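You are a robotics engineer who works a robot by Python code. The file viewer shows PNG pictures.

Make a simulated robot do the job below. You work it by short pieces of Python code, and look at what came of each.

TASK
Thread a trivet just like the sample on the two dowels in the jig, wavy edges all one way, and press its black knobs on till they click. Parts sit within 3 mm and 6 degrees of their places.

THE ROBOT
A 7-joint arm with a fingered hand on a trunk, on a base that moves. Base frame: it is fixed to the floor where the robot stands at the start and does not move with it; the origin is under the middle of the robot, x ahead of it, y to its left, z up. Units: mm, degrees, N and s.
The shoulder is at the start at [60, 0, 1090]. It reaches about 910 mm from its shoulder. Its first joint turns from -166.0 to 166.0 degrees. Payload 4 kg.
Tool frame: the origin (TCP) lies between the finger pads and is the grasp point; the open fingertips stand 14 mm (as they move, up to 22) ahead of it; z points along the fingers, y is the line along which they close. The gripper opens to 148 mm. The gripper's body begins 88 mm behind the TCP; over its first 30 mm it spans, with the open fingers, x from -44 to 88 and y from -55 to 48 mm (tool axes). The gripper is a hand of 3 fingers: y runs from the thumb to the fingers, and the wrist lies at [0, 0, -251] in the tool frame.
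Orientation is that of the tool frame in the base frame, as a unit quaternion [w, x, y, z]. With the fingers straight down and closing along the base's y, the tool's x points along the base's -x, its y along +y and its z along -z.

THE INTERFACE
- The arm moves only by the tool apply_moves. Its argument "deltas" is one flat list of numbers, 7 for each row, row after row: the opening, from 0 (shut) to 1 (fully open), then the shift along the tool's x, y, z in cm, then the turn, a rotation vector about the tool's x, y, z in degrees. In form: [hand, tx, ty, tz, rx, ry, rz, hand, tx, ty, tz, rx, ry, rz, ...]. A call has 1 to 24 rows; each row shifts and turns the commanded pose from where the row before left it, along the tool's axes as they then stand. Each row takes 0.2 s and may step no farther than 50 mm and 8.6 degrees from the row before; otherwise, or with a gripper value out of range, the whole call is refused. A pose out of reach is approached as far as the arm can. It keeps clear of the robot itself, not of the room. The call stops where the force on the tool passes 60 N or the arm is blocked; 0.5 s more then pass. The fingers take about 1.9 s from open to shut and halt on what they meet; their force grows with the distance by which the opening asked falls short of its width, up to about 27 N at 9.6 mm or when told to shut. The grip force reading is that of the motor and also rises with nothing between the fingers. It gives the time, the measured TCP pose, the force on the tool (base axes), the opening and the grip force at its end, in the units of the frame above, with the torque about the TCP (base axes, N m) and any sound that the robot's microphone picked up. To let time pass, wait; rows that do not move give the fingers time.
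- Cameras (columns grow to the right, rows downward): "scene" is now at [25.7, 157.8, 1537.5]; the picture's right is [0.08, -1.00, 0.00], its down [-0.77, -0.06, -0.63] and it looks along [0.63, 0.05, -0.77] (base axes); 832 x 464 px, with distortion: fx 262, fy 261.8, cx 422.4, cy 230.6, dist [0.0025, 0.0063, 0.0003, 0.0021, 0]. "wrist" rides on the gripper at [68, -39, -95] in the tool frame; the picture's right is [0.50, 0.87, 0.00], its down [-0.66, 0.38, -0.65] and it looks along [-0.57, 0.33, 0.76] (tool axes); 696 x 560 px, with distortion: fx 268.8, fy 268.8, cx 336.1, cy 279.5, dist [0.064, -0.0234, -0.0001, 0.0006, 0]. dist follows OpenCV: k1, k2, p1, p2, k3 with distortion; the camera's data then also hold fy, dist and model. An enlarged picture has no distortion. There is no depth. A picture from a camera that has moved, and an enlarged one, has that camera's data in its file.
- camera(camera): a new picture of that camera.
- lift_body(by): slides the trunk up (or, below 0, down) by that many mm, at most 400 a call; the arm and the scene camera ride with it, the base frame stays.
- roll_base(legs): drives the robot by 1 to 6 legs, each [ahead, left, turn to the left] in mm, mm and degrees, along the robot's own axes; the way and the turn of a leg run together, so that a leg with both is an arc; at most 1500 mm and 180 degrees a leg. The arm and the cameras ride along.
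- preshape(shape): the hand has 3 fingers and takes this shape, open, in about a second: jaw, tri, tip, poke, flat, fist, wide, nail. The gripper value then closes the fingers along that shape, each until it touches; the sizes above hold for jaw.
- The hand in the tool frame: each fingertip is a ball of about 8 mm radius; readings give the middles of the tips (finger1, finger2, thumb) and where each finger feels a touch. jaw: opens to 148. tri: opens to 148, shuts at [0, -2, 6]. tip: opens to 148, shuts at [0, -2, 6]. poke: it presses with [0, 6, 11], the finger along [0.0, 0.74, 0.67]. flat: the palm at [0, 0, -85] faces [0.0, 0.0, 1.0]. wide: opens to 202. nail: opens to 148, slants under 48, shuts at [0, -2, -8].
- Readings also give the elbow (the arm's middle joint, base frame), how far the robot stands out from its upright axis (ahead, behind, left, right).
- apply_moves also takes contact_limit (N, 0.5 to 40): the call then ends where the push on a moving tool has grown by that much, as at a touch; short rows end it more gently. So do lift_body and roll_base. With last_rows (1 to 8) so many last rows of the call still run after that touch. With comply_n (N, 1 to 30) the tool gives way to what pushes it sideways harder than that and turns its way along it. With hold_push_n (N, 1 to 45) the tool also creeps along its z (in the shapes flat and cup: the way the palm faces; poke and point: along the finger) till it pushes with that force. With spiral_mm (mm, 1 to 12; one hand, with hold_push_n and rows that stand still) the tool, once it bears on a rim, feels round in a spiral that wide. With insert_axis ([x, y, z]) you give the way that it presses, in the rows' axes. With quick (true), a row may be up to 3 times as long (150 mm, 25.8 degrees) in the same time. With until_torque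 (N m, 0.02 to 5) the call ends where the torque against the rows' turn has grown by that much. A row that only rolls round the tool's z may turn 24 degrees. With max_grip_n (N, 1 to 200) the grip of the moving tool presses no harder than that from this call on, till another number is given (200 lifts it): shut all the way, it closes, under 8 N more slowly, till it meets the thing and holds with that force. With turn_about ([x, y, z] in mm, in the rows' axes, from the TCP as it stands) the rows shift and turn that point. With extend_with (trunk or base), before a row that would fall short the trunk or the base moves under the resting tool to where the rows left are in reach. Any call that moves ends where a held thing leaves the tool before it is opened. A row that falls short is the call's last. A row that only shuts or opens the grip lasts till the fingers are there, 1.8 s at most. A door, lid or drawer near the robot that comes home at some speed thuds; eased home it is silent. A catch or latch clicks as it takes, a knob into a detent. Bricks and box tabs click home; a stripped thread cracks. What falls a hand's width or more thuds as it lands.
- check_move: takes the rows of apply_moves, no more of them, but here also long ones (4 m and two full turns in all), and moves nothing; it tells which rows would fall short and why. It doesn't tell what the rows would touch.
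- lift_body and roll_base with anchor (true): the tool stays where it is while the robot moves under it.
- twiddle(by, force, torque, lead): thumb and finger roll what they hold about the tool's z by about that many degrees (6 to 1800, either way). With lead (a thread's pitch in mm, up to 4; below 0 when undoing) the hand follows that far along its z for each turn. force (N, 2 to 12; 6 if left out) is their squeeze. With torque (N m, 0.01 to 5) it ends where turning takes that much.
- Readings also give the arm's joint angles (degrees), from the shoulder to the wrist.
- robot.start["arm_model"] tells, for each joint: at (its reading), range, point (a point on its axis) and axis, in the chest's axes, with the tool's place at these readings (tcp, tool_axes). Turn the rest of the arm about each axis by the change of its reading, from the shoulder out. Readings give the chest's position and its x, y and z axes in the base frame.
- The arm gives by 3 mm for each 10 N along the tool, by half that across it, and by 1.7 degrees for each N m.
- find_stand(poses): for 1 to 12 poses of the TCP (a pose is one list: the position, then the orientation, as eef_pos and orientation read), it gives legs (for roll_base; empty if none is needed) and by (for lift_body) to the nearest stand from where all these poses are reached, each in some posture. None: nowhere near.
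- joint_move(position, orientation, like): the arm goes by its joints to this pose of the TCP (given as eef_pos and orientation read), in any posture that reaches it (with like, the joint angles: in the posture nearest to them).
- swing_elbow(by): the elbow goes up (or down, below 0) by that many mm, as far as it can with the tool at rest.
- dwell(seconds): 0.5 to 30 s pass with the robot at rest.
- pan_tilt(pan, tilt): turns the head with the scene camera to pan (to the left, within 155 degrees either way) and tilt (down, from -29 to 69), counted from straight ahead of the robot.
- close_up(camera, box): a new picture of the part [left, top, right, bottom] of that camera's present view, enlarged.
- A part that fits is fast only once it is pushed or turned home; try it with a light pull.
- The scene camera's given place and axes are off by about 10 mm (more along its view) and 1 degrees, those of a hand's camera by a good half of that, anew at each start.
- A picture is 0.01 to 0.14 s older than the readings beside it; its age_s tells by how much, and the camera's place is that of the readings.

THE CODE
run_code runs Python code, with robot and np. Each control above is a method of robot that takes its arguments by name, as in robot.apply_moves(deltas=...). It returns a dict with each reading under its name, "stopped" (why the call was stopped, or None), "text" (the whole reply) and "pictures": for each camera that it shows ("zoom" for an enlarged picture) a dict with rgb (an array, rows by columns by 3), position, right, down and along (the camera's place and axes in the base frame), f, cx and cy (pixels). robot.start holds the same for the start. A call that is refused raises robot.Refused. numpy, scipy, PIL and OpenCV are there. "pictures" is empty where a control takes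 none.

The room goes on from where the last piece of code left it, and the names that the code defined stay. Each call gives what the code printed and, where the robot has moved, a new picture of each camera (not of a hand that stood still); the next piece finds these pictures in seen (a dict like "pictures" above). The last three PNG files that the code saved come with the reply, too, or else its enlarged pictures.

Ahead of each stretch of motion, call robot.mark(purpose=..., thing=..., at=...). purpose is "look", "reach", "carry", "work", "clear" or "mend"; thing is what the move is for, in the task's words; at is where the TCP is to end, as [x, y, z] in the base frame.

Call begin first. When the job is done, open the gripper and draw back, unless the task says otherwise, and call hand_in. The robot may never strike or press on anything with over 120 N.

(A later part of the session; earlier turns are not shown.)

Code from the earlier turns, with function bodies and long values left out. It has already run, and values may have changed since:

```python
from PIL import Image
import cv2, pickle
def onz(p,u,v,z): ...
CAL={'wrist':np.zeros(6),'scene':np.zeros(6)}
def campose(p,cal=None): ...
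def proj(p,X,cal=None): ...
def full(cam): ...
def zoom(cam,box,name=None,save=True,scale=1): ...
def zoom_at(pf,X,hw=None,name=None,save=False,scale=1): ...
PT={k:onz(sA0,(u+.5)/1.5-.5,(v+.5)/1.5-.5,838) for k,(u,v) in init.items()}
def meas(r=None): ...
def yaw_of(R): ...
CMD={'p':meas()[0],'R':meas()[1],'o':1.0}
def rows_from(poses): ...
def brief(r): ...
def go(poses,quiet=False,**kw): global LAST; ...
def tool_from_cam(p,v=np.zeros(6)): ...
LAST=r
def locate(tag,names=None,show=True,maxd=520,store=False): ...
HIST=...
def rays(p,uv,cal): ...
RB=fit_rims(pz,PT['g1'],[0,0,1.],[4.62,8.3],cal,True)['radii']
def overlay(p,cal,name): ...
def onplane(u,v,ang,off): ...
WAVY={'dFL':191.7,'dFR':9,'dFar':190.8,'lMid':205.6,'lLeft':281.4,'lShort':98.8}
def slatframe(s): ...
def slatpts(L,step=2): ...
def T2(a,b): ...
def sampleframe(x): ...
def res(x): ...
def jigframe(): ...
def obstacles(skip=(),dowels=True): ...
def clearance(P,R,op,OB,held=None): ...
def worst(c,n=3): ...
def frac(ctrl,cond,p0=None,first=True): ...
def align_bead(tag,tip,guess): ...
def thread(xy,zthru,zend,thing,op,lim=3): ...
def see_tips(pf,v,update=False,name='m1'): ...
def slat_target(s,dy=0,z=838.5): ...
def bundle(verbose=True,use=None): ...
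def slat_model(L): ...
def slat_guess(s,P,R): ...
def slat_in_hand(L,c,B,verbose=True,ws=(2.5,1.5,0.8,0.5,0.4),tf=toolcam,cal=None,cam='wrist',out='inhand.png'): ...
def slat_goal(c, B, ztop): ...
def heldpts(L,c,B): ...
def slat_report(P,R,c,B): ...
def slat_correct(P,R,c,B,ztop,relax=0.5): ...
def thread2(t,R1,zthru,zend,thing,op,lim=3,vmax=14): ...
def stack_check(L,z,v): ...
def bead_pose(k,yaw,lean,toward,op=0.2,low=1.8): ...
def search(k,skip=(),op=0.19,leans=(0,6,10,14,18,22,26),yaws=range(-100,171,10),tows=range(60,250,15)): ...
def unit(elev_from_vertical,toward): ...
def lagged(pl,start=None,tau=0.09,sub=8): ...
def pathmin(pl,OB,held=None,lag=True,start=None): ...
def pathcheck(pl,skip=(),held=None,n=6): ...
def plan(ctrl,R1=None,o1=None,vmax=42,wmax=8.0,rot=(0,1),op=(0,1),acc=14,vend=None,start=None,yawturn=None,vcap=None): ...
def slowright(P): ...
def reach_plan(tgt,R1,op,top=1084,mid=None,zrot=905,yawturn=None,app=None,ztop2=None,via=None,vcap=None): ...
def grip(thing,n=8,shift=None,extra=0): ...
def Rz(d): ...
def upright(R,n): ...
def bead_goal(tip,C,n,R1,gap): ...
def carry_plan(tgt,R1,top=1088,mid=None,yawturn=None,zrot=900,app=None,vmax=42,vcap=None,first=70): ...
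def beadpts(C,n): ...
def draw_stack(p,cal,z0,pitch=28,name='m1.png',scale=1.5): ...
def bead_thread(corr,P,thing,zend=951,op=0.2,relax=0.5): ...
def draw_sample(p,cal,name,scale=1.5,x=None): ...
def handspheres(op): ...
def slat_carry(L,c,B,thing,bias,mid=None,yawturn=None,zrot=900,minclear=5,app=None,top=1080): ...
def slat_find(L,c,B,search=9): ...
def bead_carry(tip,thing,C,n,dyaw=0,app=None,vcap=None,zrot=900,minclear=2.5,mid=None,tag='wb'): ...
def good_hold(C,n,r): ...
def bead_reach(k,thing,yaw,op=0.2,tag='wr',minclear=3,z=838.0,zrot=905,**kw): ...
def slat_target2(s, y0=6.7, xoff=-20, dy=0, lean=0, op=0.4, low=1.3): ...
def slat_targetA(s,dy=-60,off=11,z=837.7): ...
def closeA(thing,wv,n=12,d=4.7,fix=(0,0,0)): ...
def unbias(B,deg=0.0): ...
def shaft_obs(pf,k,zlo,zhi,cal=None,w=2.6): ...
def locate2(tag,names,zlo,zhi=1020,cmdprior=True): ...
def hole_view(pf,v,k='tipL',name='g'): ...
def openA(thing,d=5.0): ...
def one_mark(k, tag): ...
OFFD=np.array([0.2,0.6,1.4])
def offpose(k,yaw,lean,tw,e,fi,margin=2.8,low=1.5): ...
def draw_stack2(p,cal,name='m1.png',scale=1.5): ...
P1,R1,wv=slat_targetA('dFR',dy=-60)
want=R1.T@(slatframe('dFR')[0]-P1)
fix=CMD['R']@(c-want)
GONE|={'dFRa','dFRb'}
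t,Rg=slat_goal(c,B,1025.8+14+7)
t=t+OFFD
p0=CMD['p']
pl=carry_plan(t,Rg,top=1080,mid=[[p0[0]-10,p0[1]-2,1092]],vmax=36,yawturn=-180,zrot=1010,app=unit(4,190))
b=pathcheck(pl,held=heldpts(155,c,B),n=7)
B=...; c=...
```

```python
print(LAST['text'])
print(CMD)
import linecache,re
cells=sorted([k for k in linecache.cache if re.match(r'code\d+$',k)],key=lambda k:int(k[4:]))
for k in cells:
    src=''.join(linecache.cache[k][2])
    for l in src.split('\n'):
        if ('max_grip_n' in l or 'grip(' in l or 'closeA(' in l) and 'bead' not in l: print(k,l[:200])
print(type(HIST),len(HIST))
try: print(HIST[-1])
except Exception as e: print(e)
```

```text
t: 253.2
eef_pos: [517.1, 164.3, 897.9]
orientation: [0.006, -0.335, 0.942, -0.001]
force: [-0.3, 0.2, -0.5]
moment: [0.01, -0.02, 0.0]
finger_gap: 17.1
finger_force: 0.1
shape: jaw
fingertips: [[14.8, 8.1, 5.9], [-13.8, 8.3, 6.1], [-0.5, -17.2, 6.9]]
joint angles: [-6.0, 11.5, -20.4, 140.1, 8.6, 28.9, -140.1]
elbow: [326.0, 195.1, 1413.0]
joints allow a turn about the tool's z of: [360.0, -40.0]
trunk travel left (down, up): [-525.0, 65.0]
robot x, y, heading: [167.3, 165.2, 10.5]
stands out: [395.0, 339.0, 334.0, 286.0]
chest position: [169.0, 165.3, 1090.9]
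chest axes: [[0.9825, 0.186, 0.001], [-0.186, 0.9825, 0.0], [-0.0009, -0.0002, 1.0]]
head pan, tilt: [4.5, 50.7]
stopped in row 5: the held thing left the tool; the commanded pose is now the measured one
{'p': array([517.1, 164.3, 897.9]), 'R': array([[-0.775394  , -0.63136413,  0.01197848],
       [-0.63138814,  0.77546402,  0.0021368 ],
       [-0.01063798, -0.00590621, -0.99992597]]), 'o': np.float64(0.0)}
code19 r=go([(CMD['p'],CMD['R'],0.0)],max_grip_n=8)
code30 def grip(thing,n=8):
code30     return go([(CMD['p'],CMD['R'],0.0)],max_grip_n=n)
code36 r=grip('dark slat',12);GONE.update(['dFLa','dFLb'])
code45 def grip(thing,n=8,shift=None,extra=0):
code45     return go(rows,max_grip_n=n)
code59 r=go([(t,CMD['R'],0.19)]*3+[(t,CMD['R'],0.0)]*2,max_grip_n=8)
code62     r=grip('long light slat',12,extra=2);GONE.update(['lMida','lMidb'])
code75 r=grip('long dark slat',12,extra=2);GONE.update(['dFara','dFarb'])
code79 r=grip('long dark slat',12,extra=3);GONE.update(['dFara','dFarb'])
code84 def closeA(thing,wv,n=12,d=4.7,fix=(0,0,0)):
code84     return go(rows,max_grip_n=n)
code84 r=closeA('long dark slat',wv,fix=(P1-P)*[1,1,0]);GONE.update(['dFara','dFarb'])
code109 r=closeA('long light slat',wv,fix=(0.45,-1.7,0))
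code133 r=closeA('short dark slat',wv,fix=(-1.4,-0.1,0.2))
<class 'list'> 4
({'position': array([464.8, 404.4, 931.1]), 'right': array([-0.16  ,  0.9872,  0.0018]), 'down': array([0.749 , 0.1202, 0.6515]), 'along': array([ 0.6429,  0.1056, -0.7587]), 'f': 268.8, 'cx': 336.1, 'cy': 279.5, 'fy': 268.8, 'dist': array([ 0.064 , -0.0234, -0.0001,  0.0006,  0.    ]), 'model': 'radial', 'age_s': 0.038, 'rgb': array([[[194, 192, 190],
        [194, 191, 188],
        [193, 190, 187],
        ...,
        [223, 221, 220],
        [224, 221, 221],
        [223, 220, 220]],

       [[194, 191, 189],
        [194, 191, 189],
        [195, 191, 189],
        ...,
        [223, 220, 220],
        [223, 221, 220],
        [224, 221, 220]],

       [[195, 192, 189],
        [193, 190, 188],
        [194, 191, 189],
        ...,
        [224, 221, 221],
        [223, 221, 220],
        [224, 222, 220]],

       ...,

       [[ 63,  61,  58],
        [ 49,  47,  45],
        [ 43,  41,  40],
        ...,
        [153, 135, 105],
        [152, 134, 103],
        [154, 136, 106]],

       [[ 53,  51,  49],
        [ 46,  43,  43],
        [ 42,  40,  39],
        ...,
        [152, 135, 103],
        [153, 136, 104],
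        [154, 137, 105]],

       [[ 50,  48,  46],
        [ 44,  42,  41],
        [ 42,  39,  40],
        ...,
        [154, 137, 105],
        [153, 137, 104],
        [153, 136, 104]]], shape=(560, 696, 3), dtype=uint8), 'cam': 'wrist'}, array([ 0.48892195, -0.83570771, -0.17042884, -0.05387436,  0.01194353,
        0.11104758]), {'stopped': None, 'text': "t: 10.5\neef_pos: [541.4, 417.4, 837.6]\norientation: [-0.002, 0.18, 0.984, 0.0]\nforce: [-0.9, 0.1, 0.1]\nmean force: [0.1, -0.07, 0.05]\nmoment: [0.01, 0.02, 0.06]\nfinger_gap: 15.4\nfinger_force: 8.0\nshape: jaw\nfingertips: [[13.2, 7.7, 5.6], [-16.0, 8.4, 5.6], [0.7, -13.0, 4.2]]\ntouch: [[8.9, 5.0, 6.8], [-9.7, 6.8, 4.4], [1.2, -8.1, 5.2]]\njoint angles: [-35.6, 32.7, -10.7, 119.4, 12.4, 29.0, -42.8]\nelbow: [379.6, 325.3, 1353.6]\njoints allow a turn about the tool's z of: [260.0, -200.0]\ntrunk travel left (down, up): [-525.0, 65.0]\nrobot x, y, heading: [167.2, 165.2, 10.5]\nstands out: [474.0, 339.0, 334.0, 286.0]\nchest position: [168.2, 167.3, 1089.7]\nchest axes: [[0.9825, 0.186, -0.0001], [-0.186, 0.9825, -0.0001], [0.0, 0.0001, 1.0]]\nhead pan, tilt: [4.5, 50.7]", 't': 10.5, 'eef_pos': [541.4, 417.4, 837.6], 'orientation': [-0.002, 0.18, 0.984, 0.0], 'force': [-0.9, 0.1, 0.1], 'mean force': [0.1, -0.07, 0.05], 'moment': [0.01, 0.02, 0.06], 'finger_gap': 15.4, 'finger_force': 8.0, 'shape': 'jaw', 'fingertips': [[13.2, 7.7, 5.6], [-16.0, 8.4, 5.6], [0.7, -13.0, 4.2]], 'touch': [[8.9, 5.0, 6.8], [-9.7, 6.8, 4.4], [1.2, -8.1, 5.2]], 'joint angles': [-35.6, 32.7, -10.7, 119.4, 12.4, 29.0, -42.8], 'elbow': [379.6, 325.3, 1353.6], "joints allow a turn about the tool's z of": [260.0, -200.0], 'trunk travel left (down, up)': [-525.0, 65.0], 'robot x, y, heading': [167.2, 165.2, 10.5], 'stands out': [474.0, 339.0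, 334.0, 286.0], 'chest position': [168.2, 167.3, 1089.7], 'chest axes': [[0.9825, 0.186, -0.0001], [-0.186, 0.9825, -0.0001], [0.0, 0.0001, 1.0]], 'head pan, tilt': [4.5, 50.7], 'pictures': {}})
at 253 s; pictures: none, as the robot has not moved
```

```python
pf=full('wrist');P,R=tool_from_cam(pf)
hb=onz(pf,281,124,836.5);ca=onz(pf,191,77,836.5);cb=onz(pf,237,22,836.5)
hb,ca,cb=[np.array(x).ravel() for x in(hb,ca,cb)]
w=(ca-cb);w/=np.linalg.norm(w);print(hb,ca,cb,np.degrees(np.arctan2(w[1],w[0])))
e=np.cross(w,[0,0,1.]);cw=hb-40*e
cg=R.T@(cw-P);Bg=R.T@np.stack([e,w,[0,0,1.]],1)
c,B=slat_in_hand(155,cg,Bg,ws=(4,3,2,1.5,0.8,0.5))
cw=P+R@c;Bw=R@B;print(cw,np.degrees(np.arctan2(Bw[1,1],Bw[0,1])),np.degrees(Bw[:2,2]))
pf,v,P2,R2=locate('wd3',names=['r1'],show=False)
zoom('scene',[440,255,580,335],'z1')
```

```text
[525.59122052 115.62282564 836.5       ] [554.86931672  85.80256792 836.5       ] [525.09013828  77.84065095 836.5       ] 14.968778302917933
slat c [10.95 -6.26 61.16] along [ 0.3637 -0.9314  0.0172] up [-0.91 -1.41 -0.  ] med 0.062 n [66, 18, 82, 73, 28]
[513.52417138 153.54713753 837.50539372] 17.908315978593382 [ 1.15567371 -0.44735996]
wd3 n 1 res {'r1': 0.0} v [-0.19 -0.02  0.04  0.   -0.01  0.  ]
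   vision tcp [517.77 165.33 898.64] yaw 129.21 tilt [ 0.45 -0.07] cmd-vis [-0.67 -1.03 -0.74] read-vis [-0.67 -1.03 -0.74]
at 254 s; pictures: inhand.png, z1.png
```

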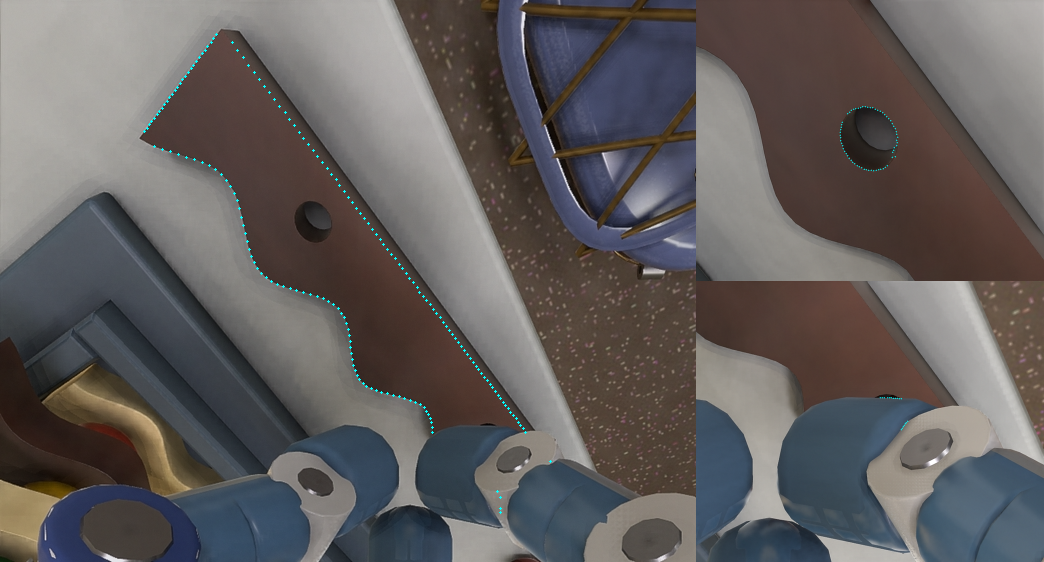

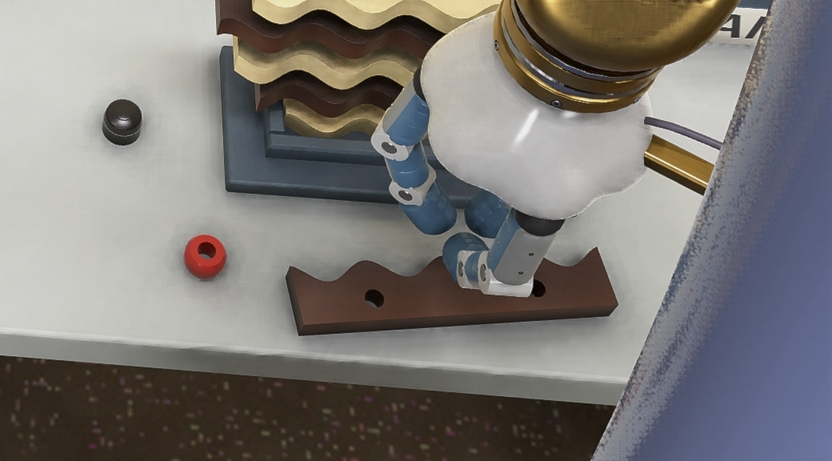

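```python
cw2=P2+R2@c;Bw=R2@B;w=Bw[:,1]*[1,1,0];w/=np.linalg.norm(w);e=np.cross(w,[0,0,1.])
# put the fitted top on the known height along the line of sight
o_,_=campose(pf,{'wrist':CAL['wrist']+v});cw2=o_+(cw2-o_)*(836.45-o_[2])/(cw2[2]-o_[2])
PT['dFRa']=cw2+40*e*np.sign(e[1]);PT['dFRb']=cw2-40*e*np.sign(e[1]);WAVY['dFR']=np.degrees(np.arctan2(w[1],w[0]))
GONE-={'dFRa','dFRb'}
P1,R1,wv=slat_targetA('dFR',dy=-60);print(P1,yaw_of(R1))
CMD['o']=0.12
hov=P1+[0,0,18]
p0=CMD['p']
pl=plan([[ (p0[0]+hov[0])/2,(p0[1]+hov[1])/2,885],hov+[0.5,-1,10],hov+[0.8,-1.3,1.5]],R1,0.38,vmax=14,acc=6,vend=4,op=(0,0.5),rot=(0,0.8))
b=pathcheck(pl,['dFR'],n=6)
print(worst(clearance(P1,R1,0.38,obstacles(['dFR'])),4))
txt=robot.check_move(deltas=rows_from(pl))['text'];print(txt)
if min(x[0] for x in b.values())>3 and 'every row is in reach' in txt:
    robot.mark(purpose='mend',thing='short dark slat',at=list(P1))
    r=go(pl)
    P,R=tool_from_cam(full('wrist'));cg,Bg=slat_guess('dFR',P,R)
    c,B=slat_in_hand(155,cg,Bg)
    print('move by',(R@(c-want)).round(2),'turn',np.degrees(np.arctan2(B[0,0],-B[1,0]))-30)
```

```text
[524.36899646 157.24808557 837.7       ] 137.90245376563877
6 rows; clearance [('palm-stack', 7.2, 'z857'), ('fing-jig', 16.8, 'z857'), ('fing-stack', 23.4, 'z857'), ('wrist-stack', 45.2, 'z857'), ('wrist-dowel', 47.7, '~z857'), ('cam-stack', 77.9, '~z857')]
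[('fing-jig', 7.4), ('palm-stack', 8.5), ('fing-stack', 24.2), ('wrist-stack', 36.5)]
every row is in reach
fingertips at the last pose, as now bent (base frame): [[515.0, 153.0, 852.0], [527.0, 168.0, 852.0], [533.0, 149.0, 852.0]]
t 255.2 stop: None pos [525. 157. 857.] yaw 138.1 err [-0.2  1.1 -0.2] [-0.09  0.21  0.15] F [-0.6, -0.3, 0.2] gap 55.8 gf 0.2
   tips [[31.3, 17.9, 5.7], [-31.8, 17.9, 6.1], [0.2, -35.5, 6.6]] j [1.4, 20.2, -14.5, 138.7, 13.1, 22.5, -154.4] elbow [375.5, 189.6, 1392.3] chest z 1090.1
   > joints allow a turn about the tool's z of: [360.0, -90.0]
slat c [10.36  7.32 20.43] along [ 0.5052 -0.863  -0.0049] up [-0.16  0.24 -0.  ] med 0.072 n [68, 70, 101, 99, 56]
move by [ -2.     0.57 -19.15] turn 0.3444448145542758
at 255 s; pictures: scene, wrist, inhand.png
```

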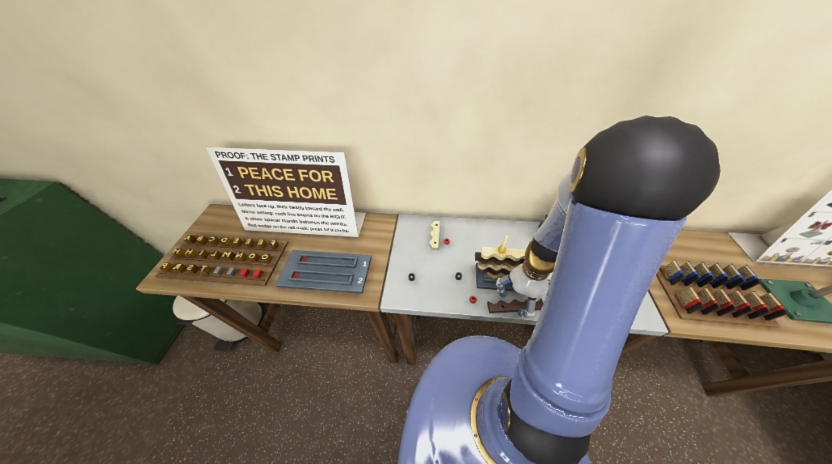

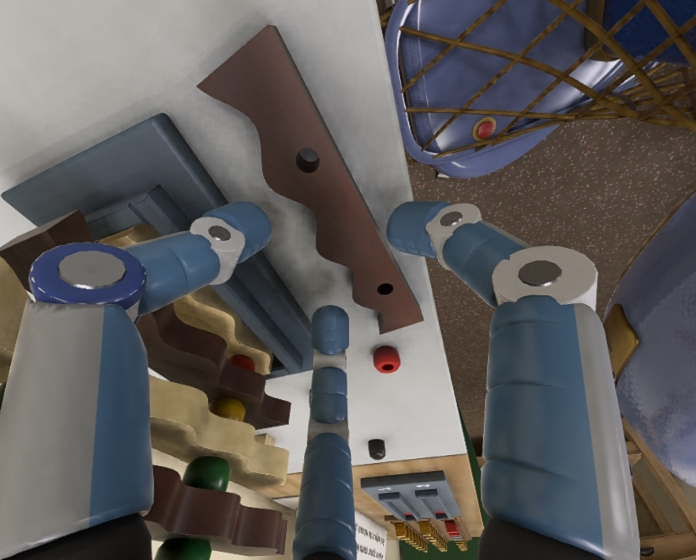

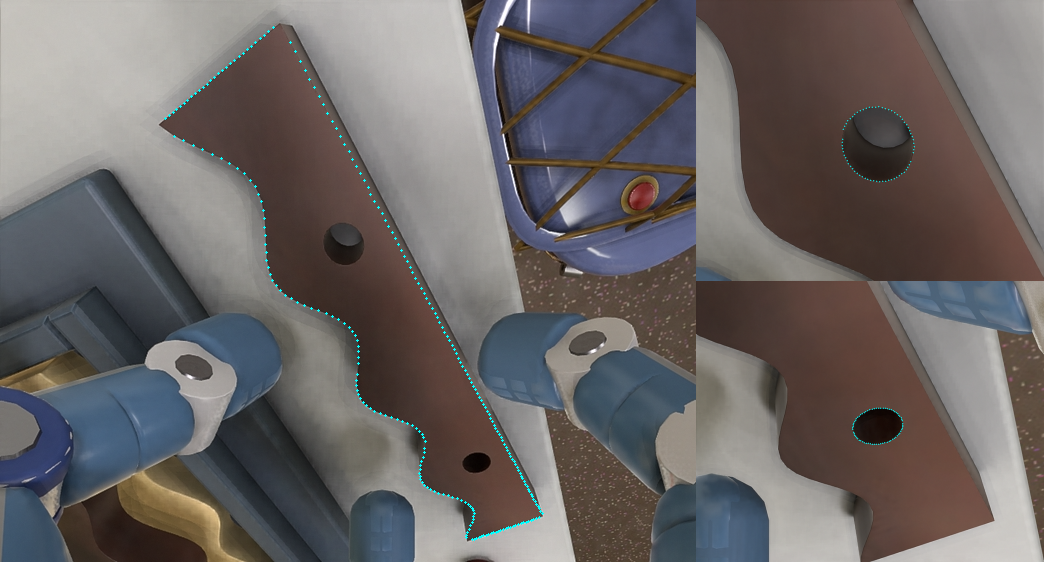

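```python
t=CMD['p']+[-2.0,0.3,-19.3]
robot.mark(purpose='mend',thing='short dark slat',at=list(P1))
r=go(plan([t],vmax=10,acc=6,vend=3))
c,B=slat_find(155,want,B,5)
fix=CMD['R']@(c-want);print('fix',fix.round(2), 'along',c@B[:,0],'across',c@B[:,1])
```

```text
t 256.4 stop: None pos [522.7 156.1 837.5] yaw 137.9 err [-0.5 -0.1 -0.4] [ 0.01  0.26 -0.  ] F [-0.3, -0.9, -0.1] gap 55.8 gf 0.1
   tips [[31.3, 17.9, 5.7], [-31.8, 17.9, 6.1], [0.2, -35.5, 6.6]] j [3.7, 23.4, -12.0, 139.3, 15.0, 18.6, -156.2] elbow [391.2, 189.3, 1381.3] chest z 1090.1
   > joints allow a turn about the tool's z of: [360.0, -90.0]
holes [ 29.3 -29.2   1.1] [-11.1  39.9   1.5] 80.1
slat c [8.94 5.39 1.45] along [ 0.504  -0.8637 -0.0031] up [ 0.06  0.24 -0.  ] med 0.059 n [68, 70, 101, 95, 56]
fix [ 0.47  0.36 -0.18] along -0.15573276526923763 across -10.447645738340421
at 256 s; pictures: scene, wrist, inhand.png
```

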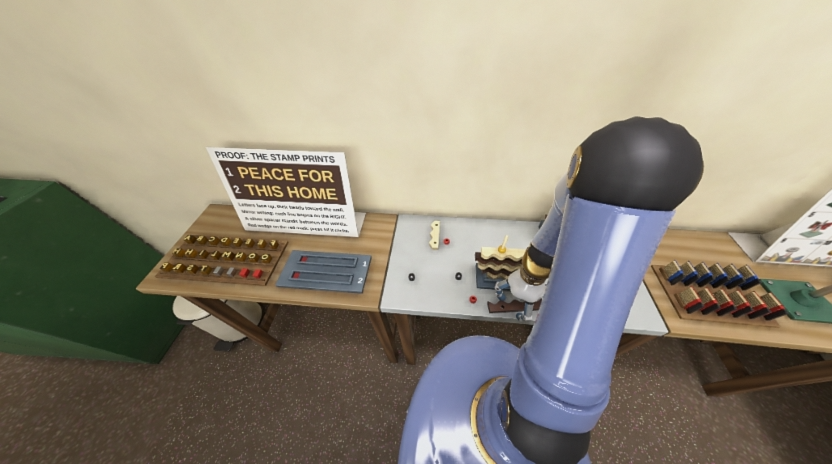

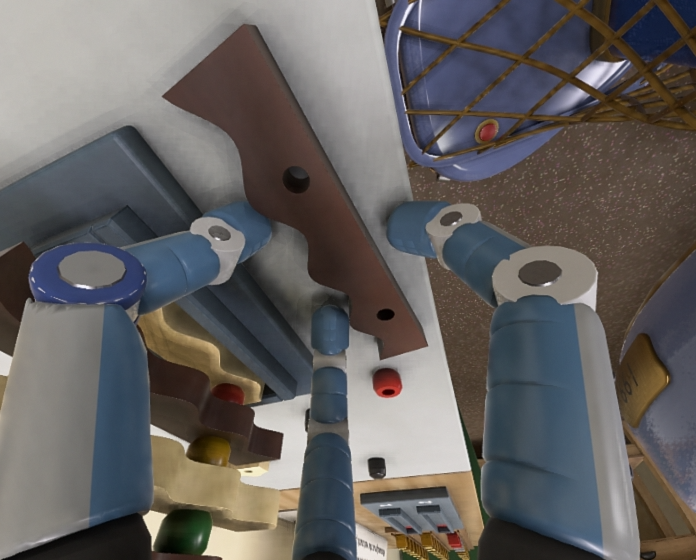

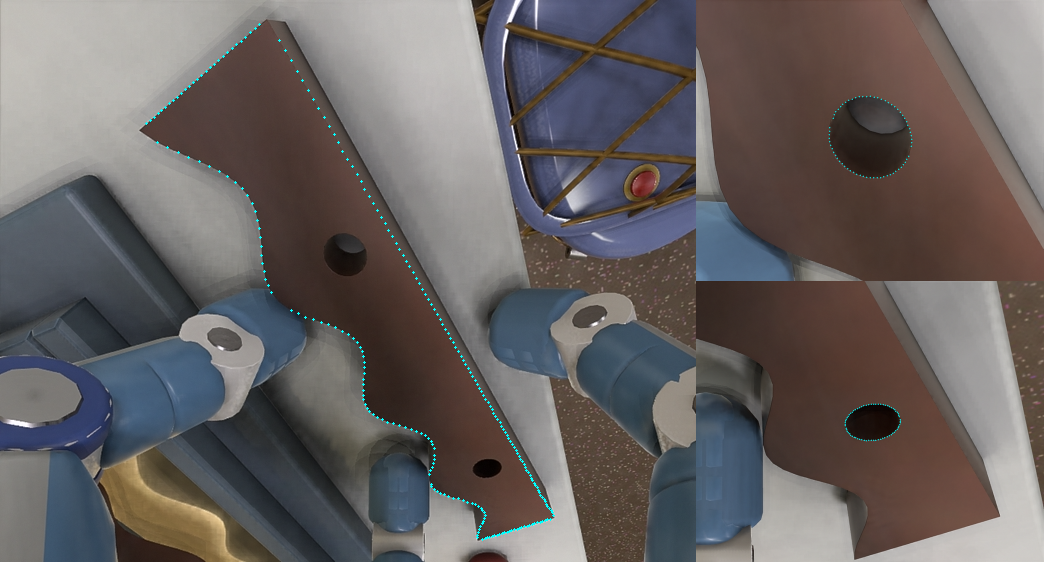

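```python
p0=CMD['p'].copy();R=CMD['R']
robot.mark(purpose='mend',thing='short dark slat',at=list(p0-[0,0,1.5]))
r=go([(p0-[0,0,0.8],R,0.33),(p0-[0,0,1.5],R,0.29)]+[(p0-[0,0,1.5],R,0.0)]*3,max_grip_n=7)
GONE|={'dFRa','dFRb'}
c,B=slat_find(155,np.array([6.0,3.2,0.3]),B,6)
```

```text
t 258.5 stop: None pos [522.8 156.3 837.1] yaw 138.0 err [-0.4  0.1  0.7] [0.01 0.26 0.1 ] F [0.1, 0.4, 0.3] gap 35.3 gf 5.3
   tips [[20.3, 12.0, 5.6], [-19.6, 10.6, 3.8], [0.1, -23.1, 5.3]] j [3.7, 23.5, -11.9, 139.3, 15.1, 18.5, -156.2] elbow [391.2, 189.3, 1381.3] chest z 1090.1
   > mean force: [-0.25, 0.03, 1.05]
   > touch: [[15.6, 7.8, 5.1], [-13.6, 10.7, 4.2], [4.0, -20.0, 5.0]]
   > joints allow a turn about the tool's z of: [360.0, -90.0]
holes [ 26.8 -31.5   0.2] [-13.9  36.8   0.4] 79.5
slat c [5.94 2.95 0.98] along [ 0.5111 -0.8595 -0.0033] up [-0.06  0.19 -0.  ] med 0.059 n [68, 71, 94, 72, 56]
at 259 s; pictures: scene, wrist, inhand.png
```

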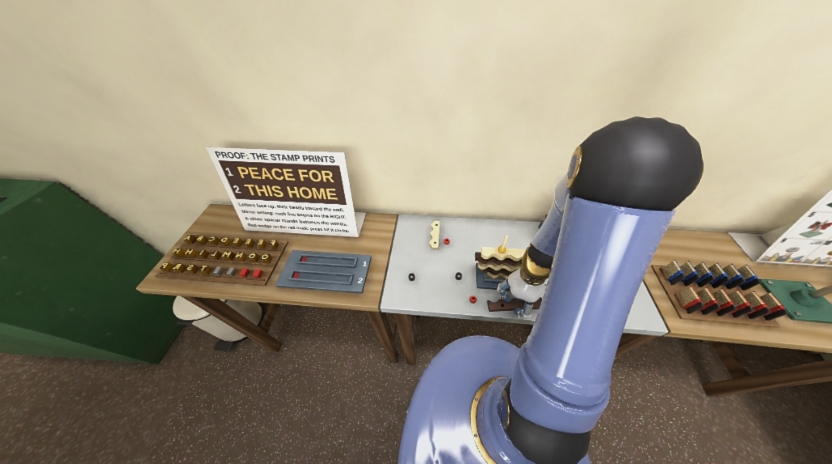

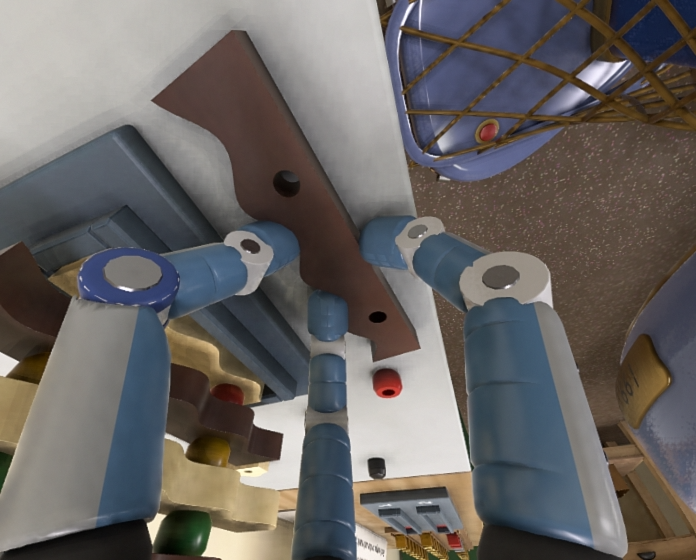

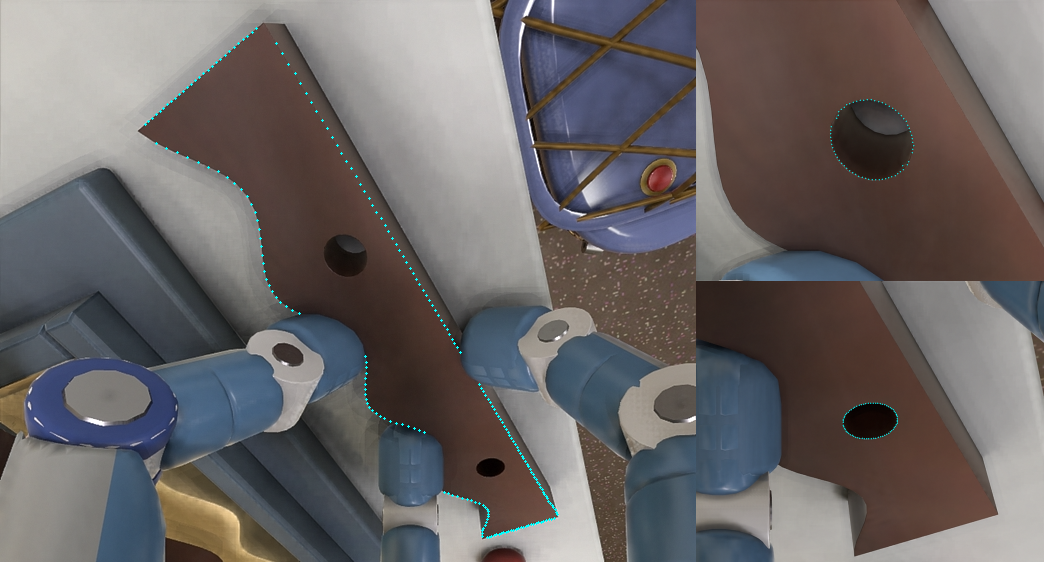

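```python
p0=CMD['p'].copy();R=CMD['R']
robot.mark(purpose='mend',thing='short dark slat',at=list(p0+[0,0,13]))
r=go([(p0+[0,0,z],R,0.0) for z in (1,3,6,9.5,13)])
if not r['stopped']:
    c,B=slat_find(155,c,B,4)
```

```text
t 259.9 stop: None pos [523.1 156.6 850.4] yaw 137.9 err [-0.1  0.4  1. ] [ 0.01  0.26 -0.  ] F [0.4, -0.9, -0.6] gap 35.3 gf 5.0
   tips [[19.3, 10.5, 4.4], [-19.0, 9.9, 4.8], [0.1, -23.1, 5.3]] j [2.6, 21.1, -13.3, 139.3, 13.5, 20.9, -154.8] elbow [380.6, 190.1, 1391.6] chest z 1090.1
   > touch: [[14.8, 7.8, 4.8], [-13.5, 11.3, 4.2], [4.2, -19.2, 5.2]]
   > joints allow a turn about the tool's z of: [360.0, -90.0]
holes [ 26.5 -32.1   0.8] [-14.2  37.5   1.1] 80.6
slat c [6.08 2.78 1.25] along [ 0.5043 -0.8635  0.0064] up [ 1.12  0.23 -0.  ] med 0.063 n [68, 71, 94, 67, 56]
at 260 s; pictures: scene, wrist, inhand.png
```

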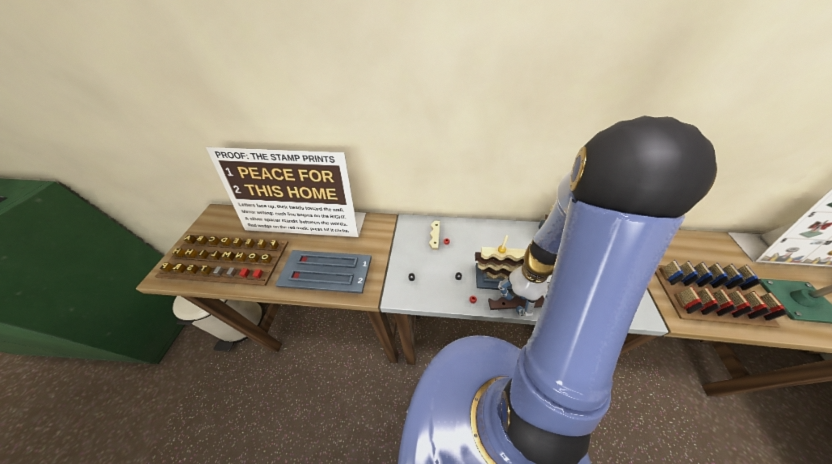

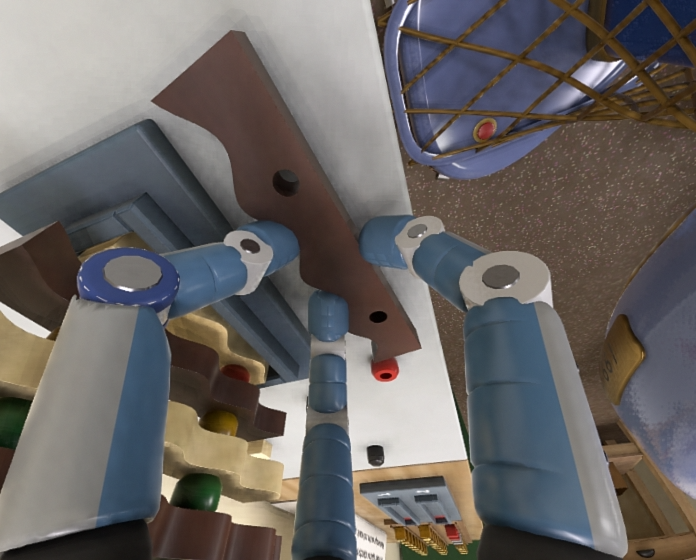

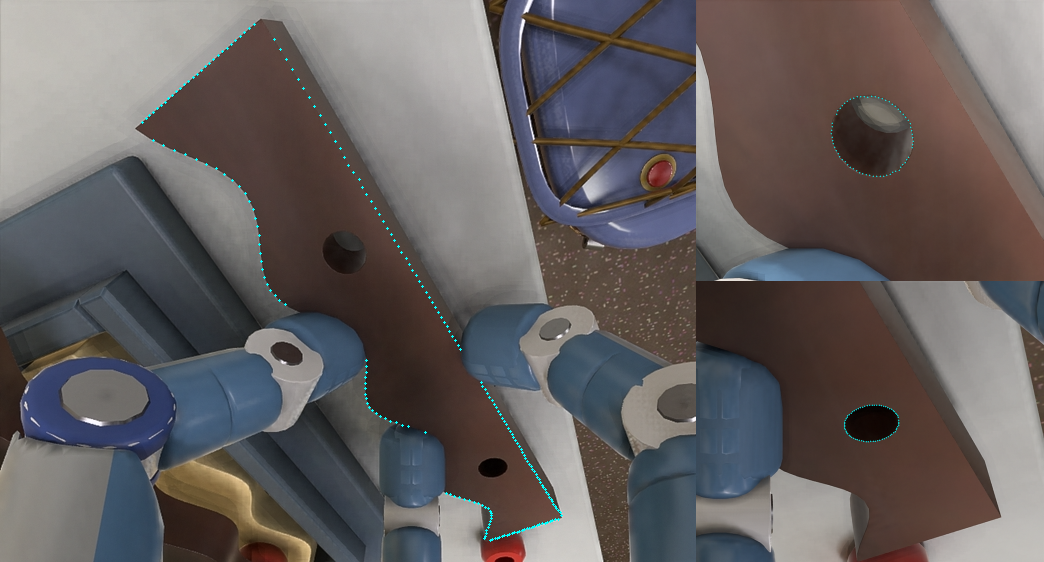

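```python
r=robot.dwell(seconds=1.5);LAST=r;brief(r)
c,B=slat_find(155,c,B,4)
```

```text
t 261.4 stop: None pos [523.2 156.6 850.2] yaw 138.2 err [0.  0.4 0.8] [0.06 0.15 0.26] F [-0.9, -0.7, -0.2] gap 35.3 gf 5.5
   tips [[19.3, 10.5, 4.4], [-19.0, 9.9, 4.8], [0.1, -23.1, 5.3]] j [2.5, 21.1, -13.3, 139.3, 13.5, 20.9, -154.8] elbow [380.7, 193.2, 1390.0] chest z 1090.1
   > mean force: [-0.04, 0.21, -0.17]
   > touch: [[15.0, 8.7, 4.8], [-13.7, 10.3, 4.0], [4.0, -19.4, 4.7]]
holes [ 26.3 -31.9   1.5] [-14.1  37.4   1. ] 80.2
slat c [6.09 2.76 1.27] along [ 0.5041 -0.8636  0.0074] up [ 1.15  0.18 -0.  ] med 0.063 n [68, 71, 94, 68, 56]
at 261 s; pictures: scene, wrist, inhand.png
```

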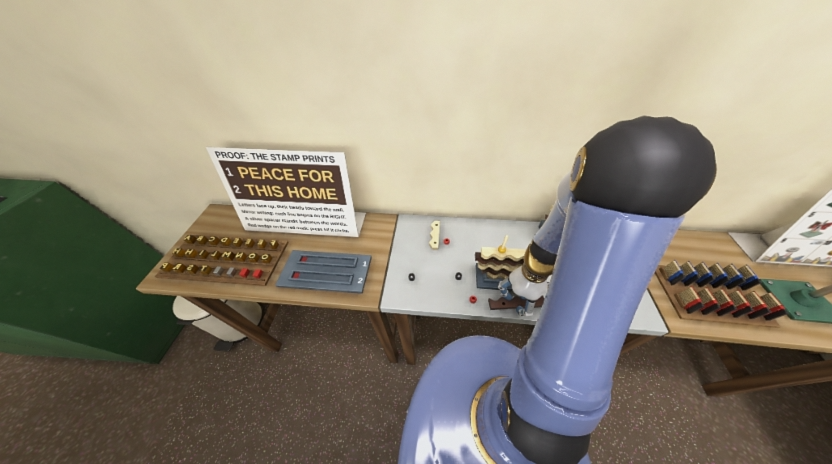

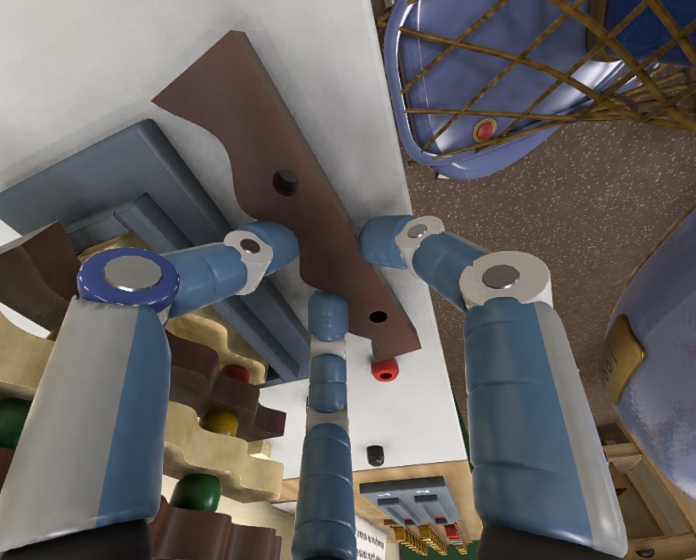

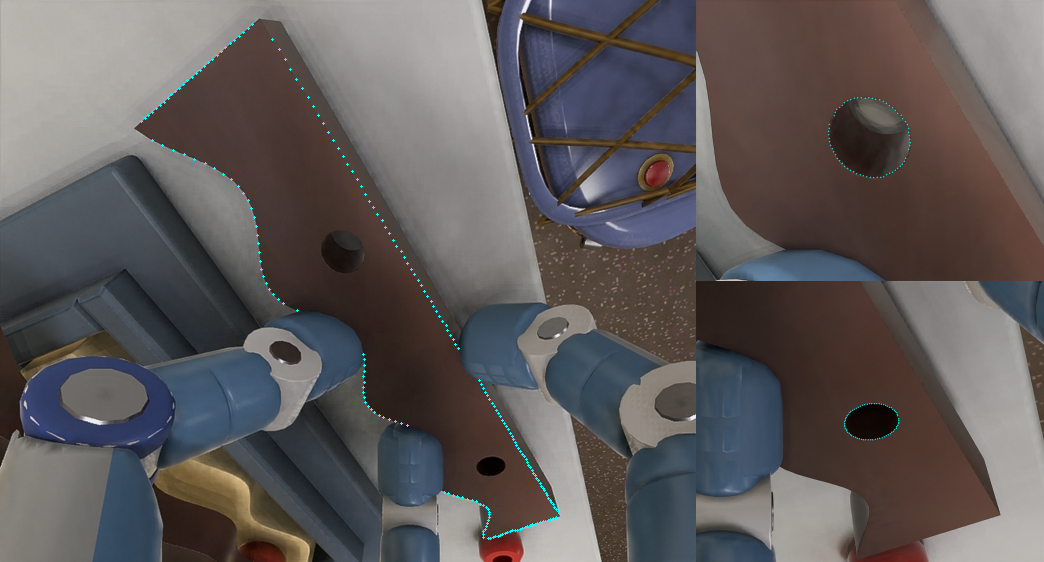

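```python
t,Rg=slat_goal(c,B,1025.8+14+7);t=t+OFFD+[0.8,-0.4,0.6];p0=CMD['p']
ctrl=[p0+[-3,0,70],[p0[0]-4,p0[1],1090],[t[0],t[1],1084],t]
a=frac(ctrl,lambda P:P[:,2]>1015)
turn=(yaw_of(Rg)-yaw_of(CMD['R']));print(turn)
pl=plan(ctrl,Rg,None,rot=(a,0.95),vend=5,acc=4,yawturn=turn,vmax=26,wmax=7.5)
b=pathcheck(pl,held=heldpts(155,c,B),n=7)
if min(x[0] for x in b.values())>6:
    robot.mark(purpose='carry',thing='short dark slat',at=[t[0],t[1],991])
    r=go(pl)
    if not r['stopped']:
        pf,v,P,R=locate2('wd2',[],977,990)
        c,B=slat_find(155,c,B,6)
        slat_report(P,R,c,B)
```

```text
-188.22460104661002
38 rows; clearance [('held-dowel', 8.1, 'z1049'), ('palm-stack', 9.1, '~z849'), ('held-jig', 20.7, '~z850'), ('fing-dowel', 21.9, 'z1049'), ('fing-jig', 23.8, '~z849'), ('palm-dowel', 25.3, '~z898'), ('fing-stack', 28.2, 'z850')]
t 269.7 stop: None pos [ 601.3  185.3 1050.2] yaw -50.1 err [-0.9 -0.2  0.3] [0.12 0.04 0.2 ] F [0.1, 0.2, 0.7] gap 36.0 gf 4.9
   tips [[19.3, 10.5, 4.4], [-18.8, 10.7, 4.2], [0.1, -23.1, 5.3]] j [3.5, 5.6, -6.8, 112.6, 1.5, 61.0, 49.8] elbow [293.0, 182.8, 1421.0] chest z 1090.1
   > touch: [[14.7, 8.4, 4.5], [-12.5, 11.0, 3.6], [3.5, -19.2, 5.0]]
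   > joints allow a turn about the tool's z of: [120.0, -220.0]
wd2 marks {} shaft pts {'tipL': 2, 'tipR': 0} shaft res {'tipL': (0.38, 1.44)} v [ 0.63  0.28  0.4  -0.01  0.01 -0.01] sd [0.56 0.61 0.61]
   vision tcp [ 600.62  185.49 1050.35] yaw -50.10 cmd-vis [ 1.56  0.06 -0.41] read-vis [ 0.68 -0.19 -0.15]
holes [ 26.1 -31.8   1.6] [-13.9  37.7   1. ] 80.2
slat c [6.16 2.94 1.06] along [ 0.4995 -0.8663  0.0046] up [ 1.02  0.28 -0.  ] med 0.075 n [68, 71, 94, 67, 56]
   tipL tip - hole bottom [ 0.8  -0.11 -9.85]
   tipR tip - hole bottom [ 0.08 -0.24 -9.31]
   slat tilt (x,y) [ 0.13 -0.41]
at 270 s; pictures: scene, wrist, loc.png, inhand.png
```

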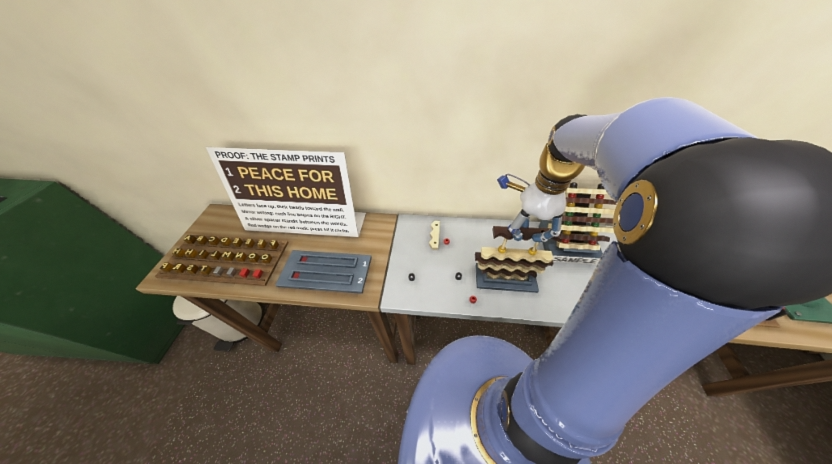

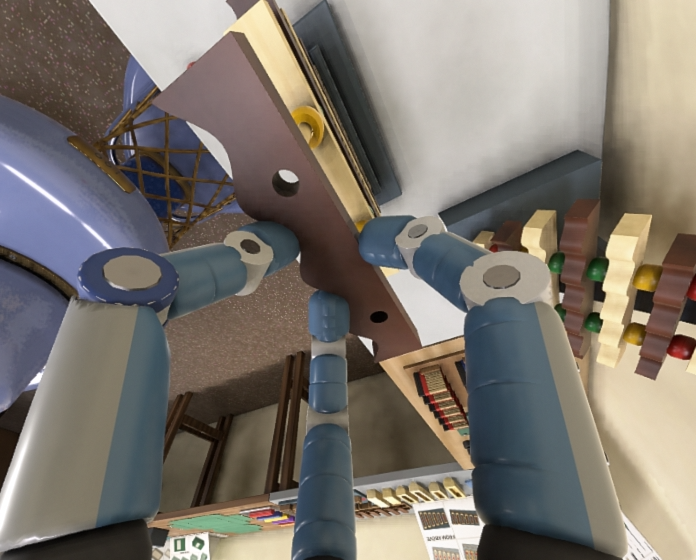

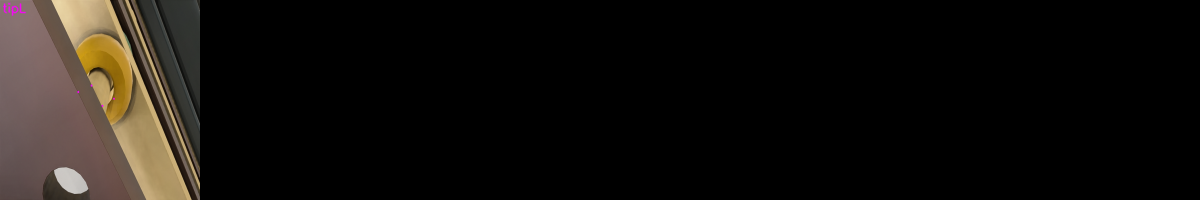

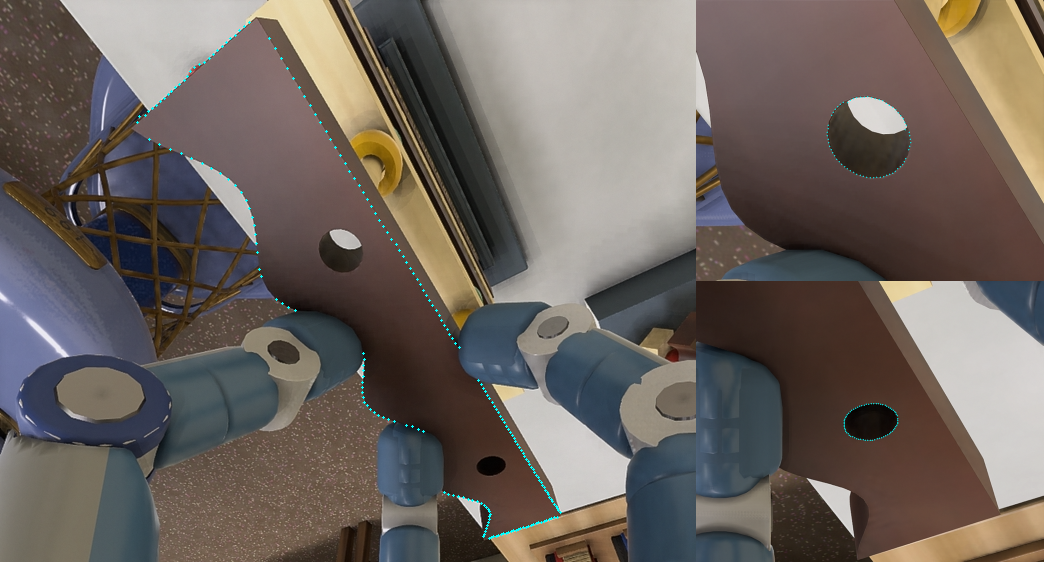

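```python
def bead_view(pf,v,z,k='tipL',name='g',hw=35):
    p=zoom_at(pf,[*PT[k][:2],z],hw=hw);im=p['rgb'].copy();cal={'wrist':CAL['wrist']+v};a=np.linspace(0,2*np.pi,60)
    for r_,zz,col in((4.0,z,(255,0,255)),(RB[1],z,(0,255,255))):
        uv=proj(p,np.c_[PT[k][0]+r_*np.cos(a),PT[k][1]+r_*np.sin(a),zz+0*a],cal)
        for u,w_ in uv:cv2.circle(im,(int(u*16),int(w_*16)),14,col,-1,cv2.LINE_AA,4)
    o,_=campose(pf,cal);d=(PT[k]-o)*[1,1,0];d/=np.linalg.norm(d);nn=np.array([-d[1],d[0],0])
    for sg in(-4,4):
        uv=proj(p,np.array([[*PT[k][:2],zz] for zz in np.arange(z,z+20,1.)])+nn*sg,cal)
        for u,w_ in uv:cv2.circle(im,(int(u*16),int(w_*16)),14,(255,0,255),-1,cv2.LINE_AA,4)
    Image.fromarray(im).save(name+'.png');return p
v0=np.zeros(6);P0_,R0_=tool_from_cam(pf,v0);print(P0_,meas()[0])
bead_view(pf,v0,974)
p=zoom_at(pf,[*PT['tipL'][:2],974],hw=35,name='z1',save=True)
```

```text
[ 600.18006632  186.1647088  1050.46287856] [ 601.3  185.3 1050.2]
at 270 s; pictures: g.png, z1.png
```

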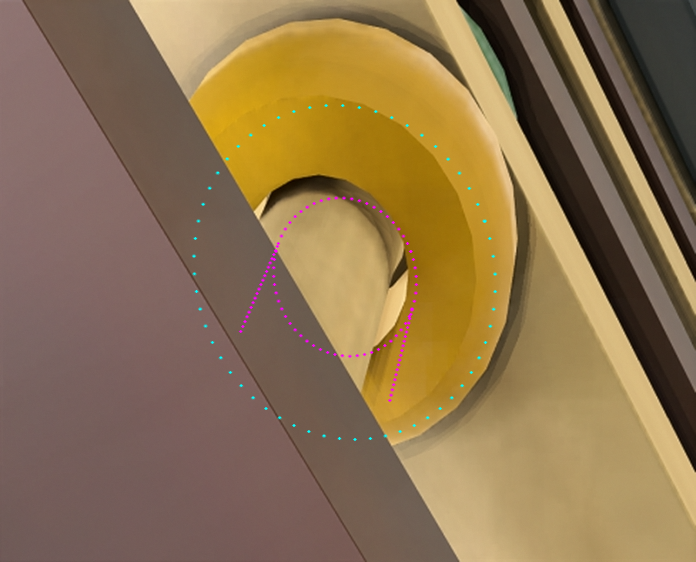

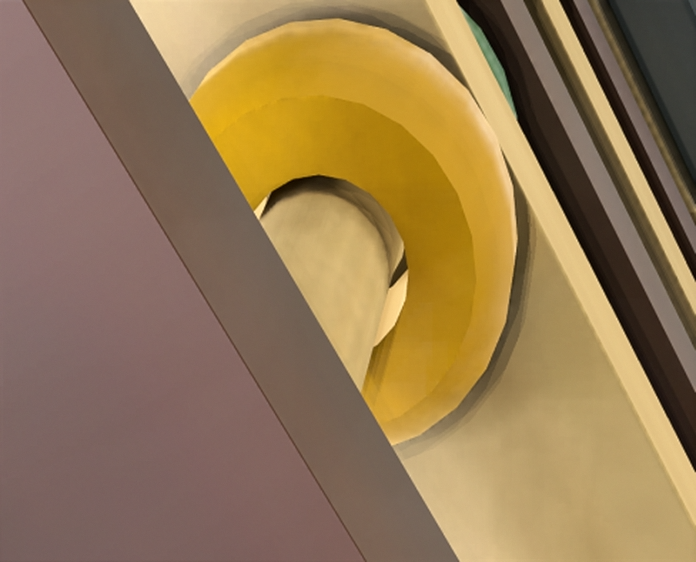

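```python
P=np.array([601.3,185.3,1050.2])
slat_report(P,R,c,B)
t,R1=slat_correct(P,R,c,B,1025.8+14+2.5,relax=0.0)
print(t-CMD['p'],CMD['p']-P)
ok=thread2(t,R1,1020,990.5,'short dark slat',None,lim=3,vmax=10)
if ok:
    pf=full('wrist');P,R=tool_from_cam(pf);c2,B2=slat_in_hand(155,c,B)
    print(P, (P+R@c2))
```

```text
tipL tip - hole bottom [ 0.12  0.08 -9.7 ]
   tipR tip - hole bottom [-0.6  -0.05 -9.17]
   slat tilt (x,y) [ 0.13 -0.41]
[-0.28798304  0.1810497  -6.95951292] [ 0.88054098  0.24878217 -0.25742487]
through: F [-0.6, 0.6, 0.0] z 1018.7
down: F [0.8, 0.3, -0.2] pos [600.8, 186.1, 991.2] None
slat c [5.99 2.83 1.46] along [ 0.5046 -0.8633  0.0015] up [ 0.47  0.18 -0.  ] med 0.089 n [65, 64, 93, 75, 53]
[601.98917103 187.27560105 990.81920104] [608.4381692  188.90010984 989.48986661]
at 273 s; pictures: scene, wrist, inhand.png
```

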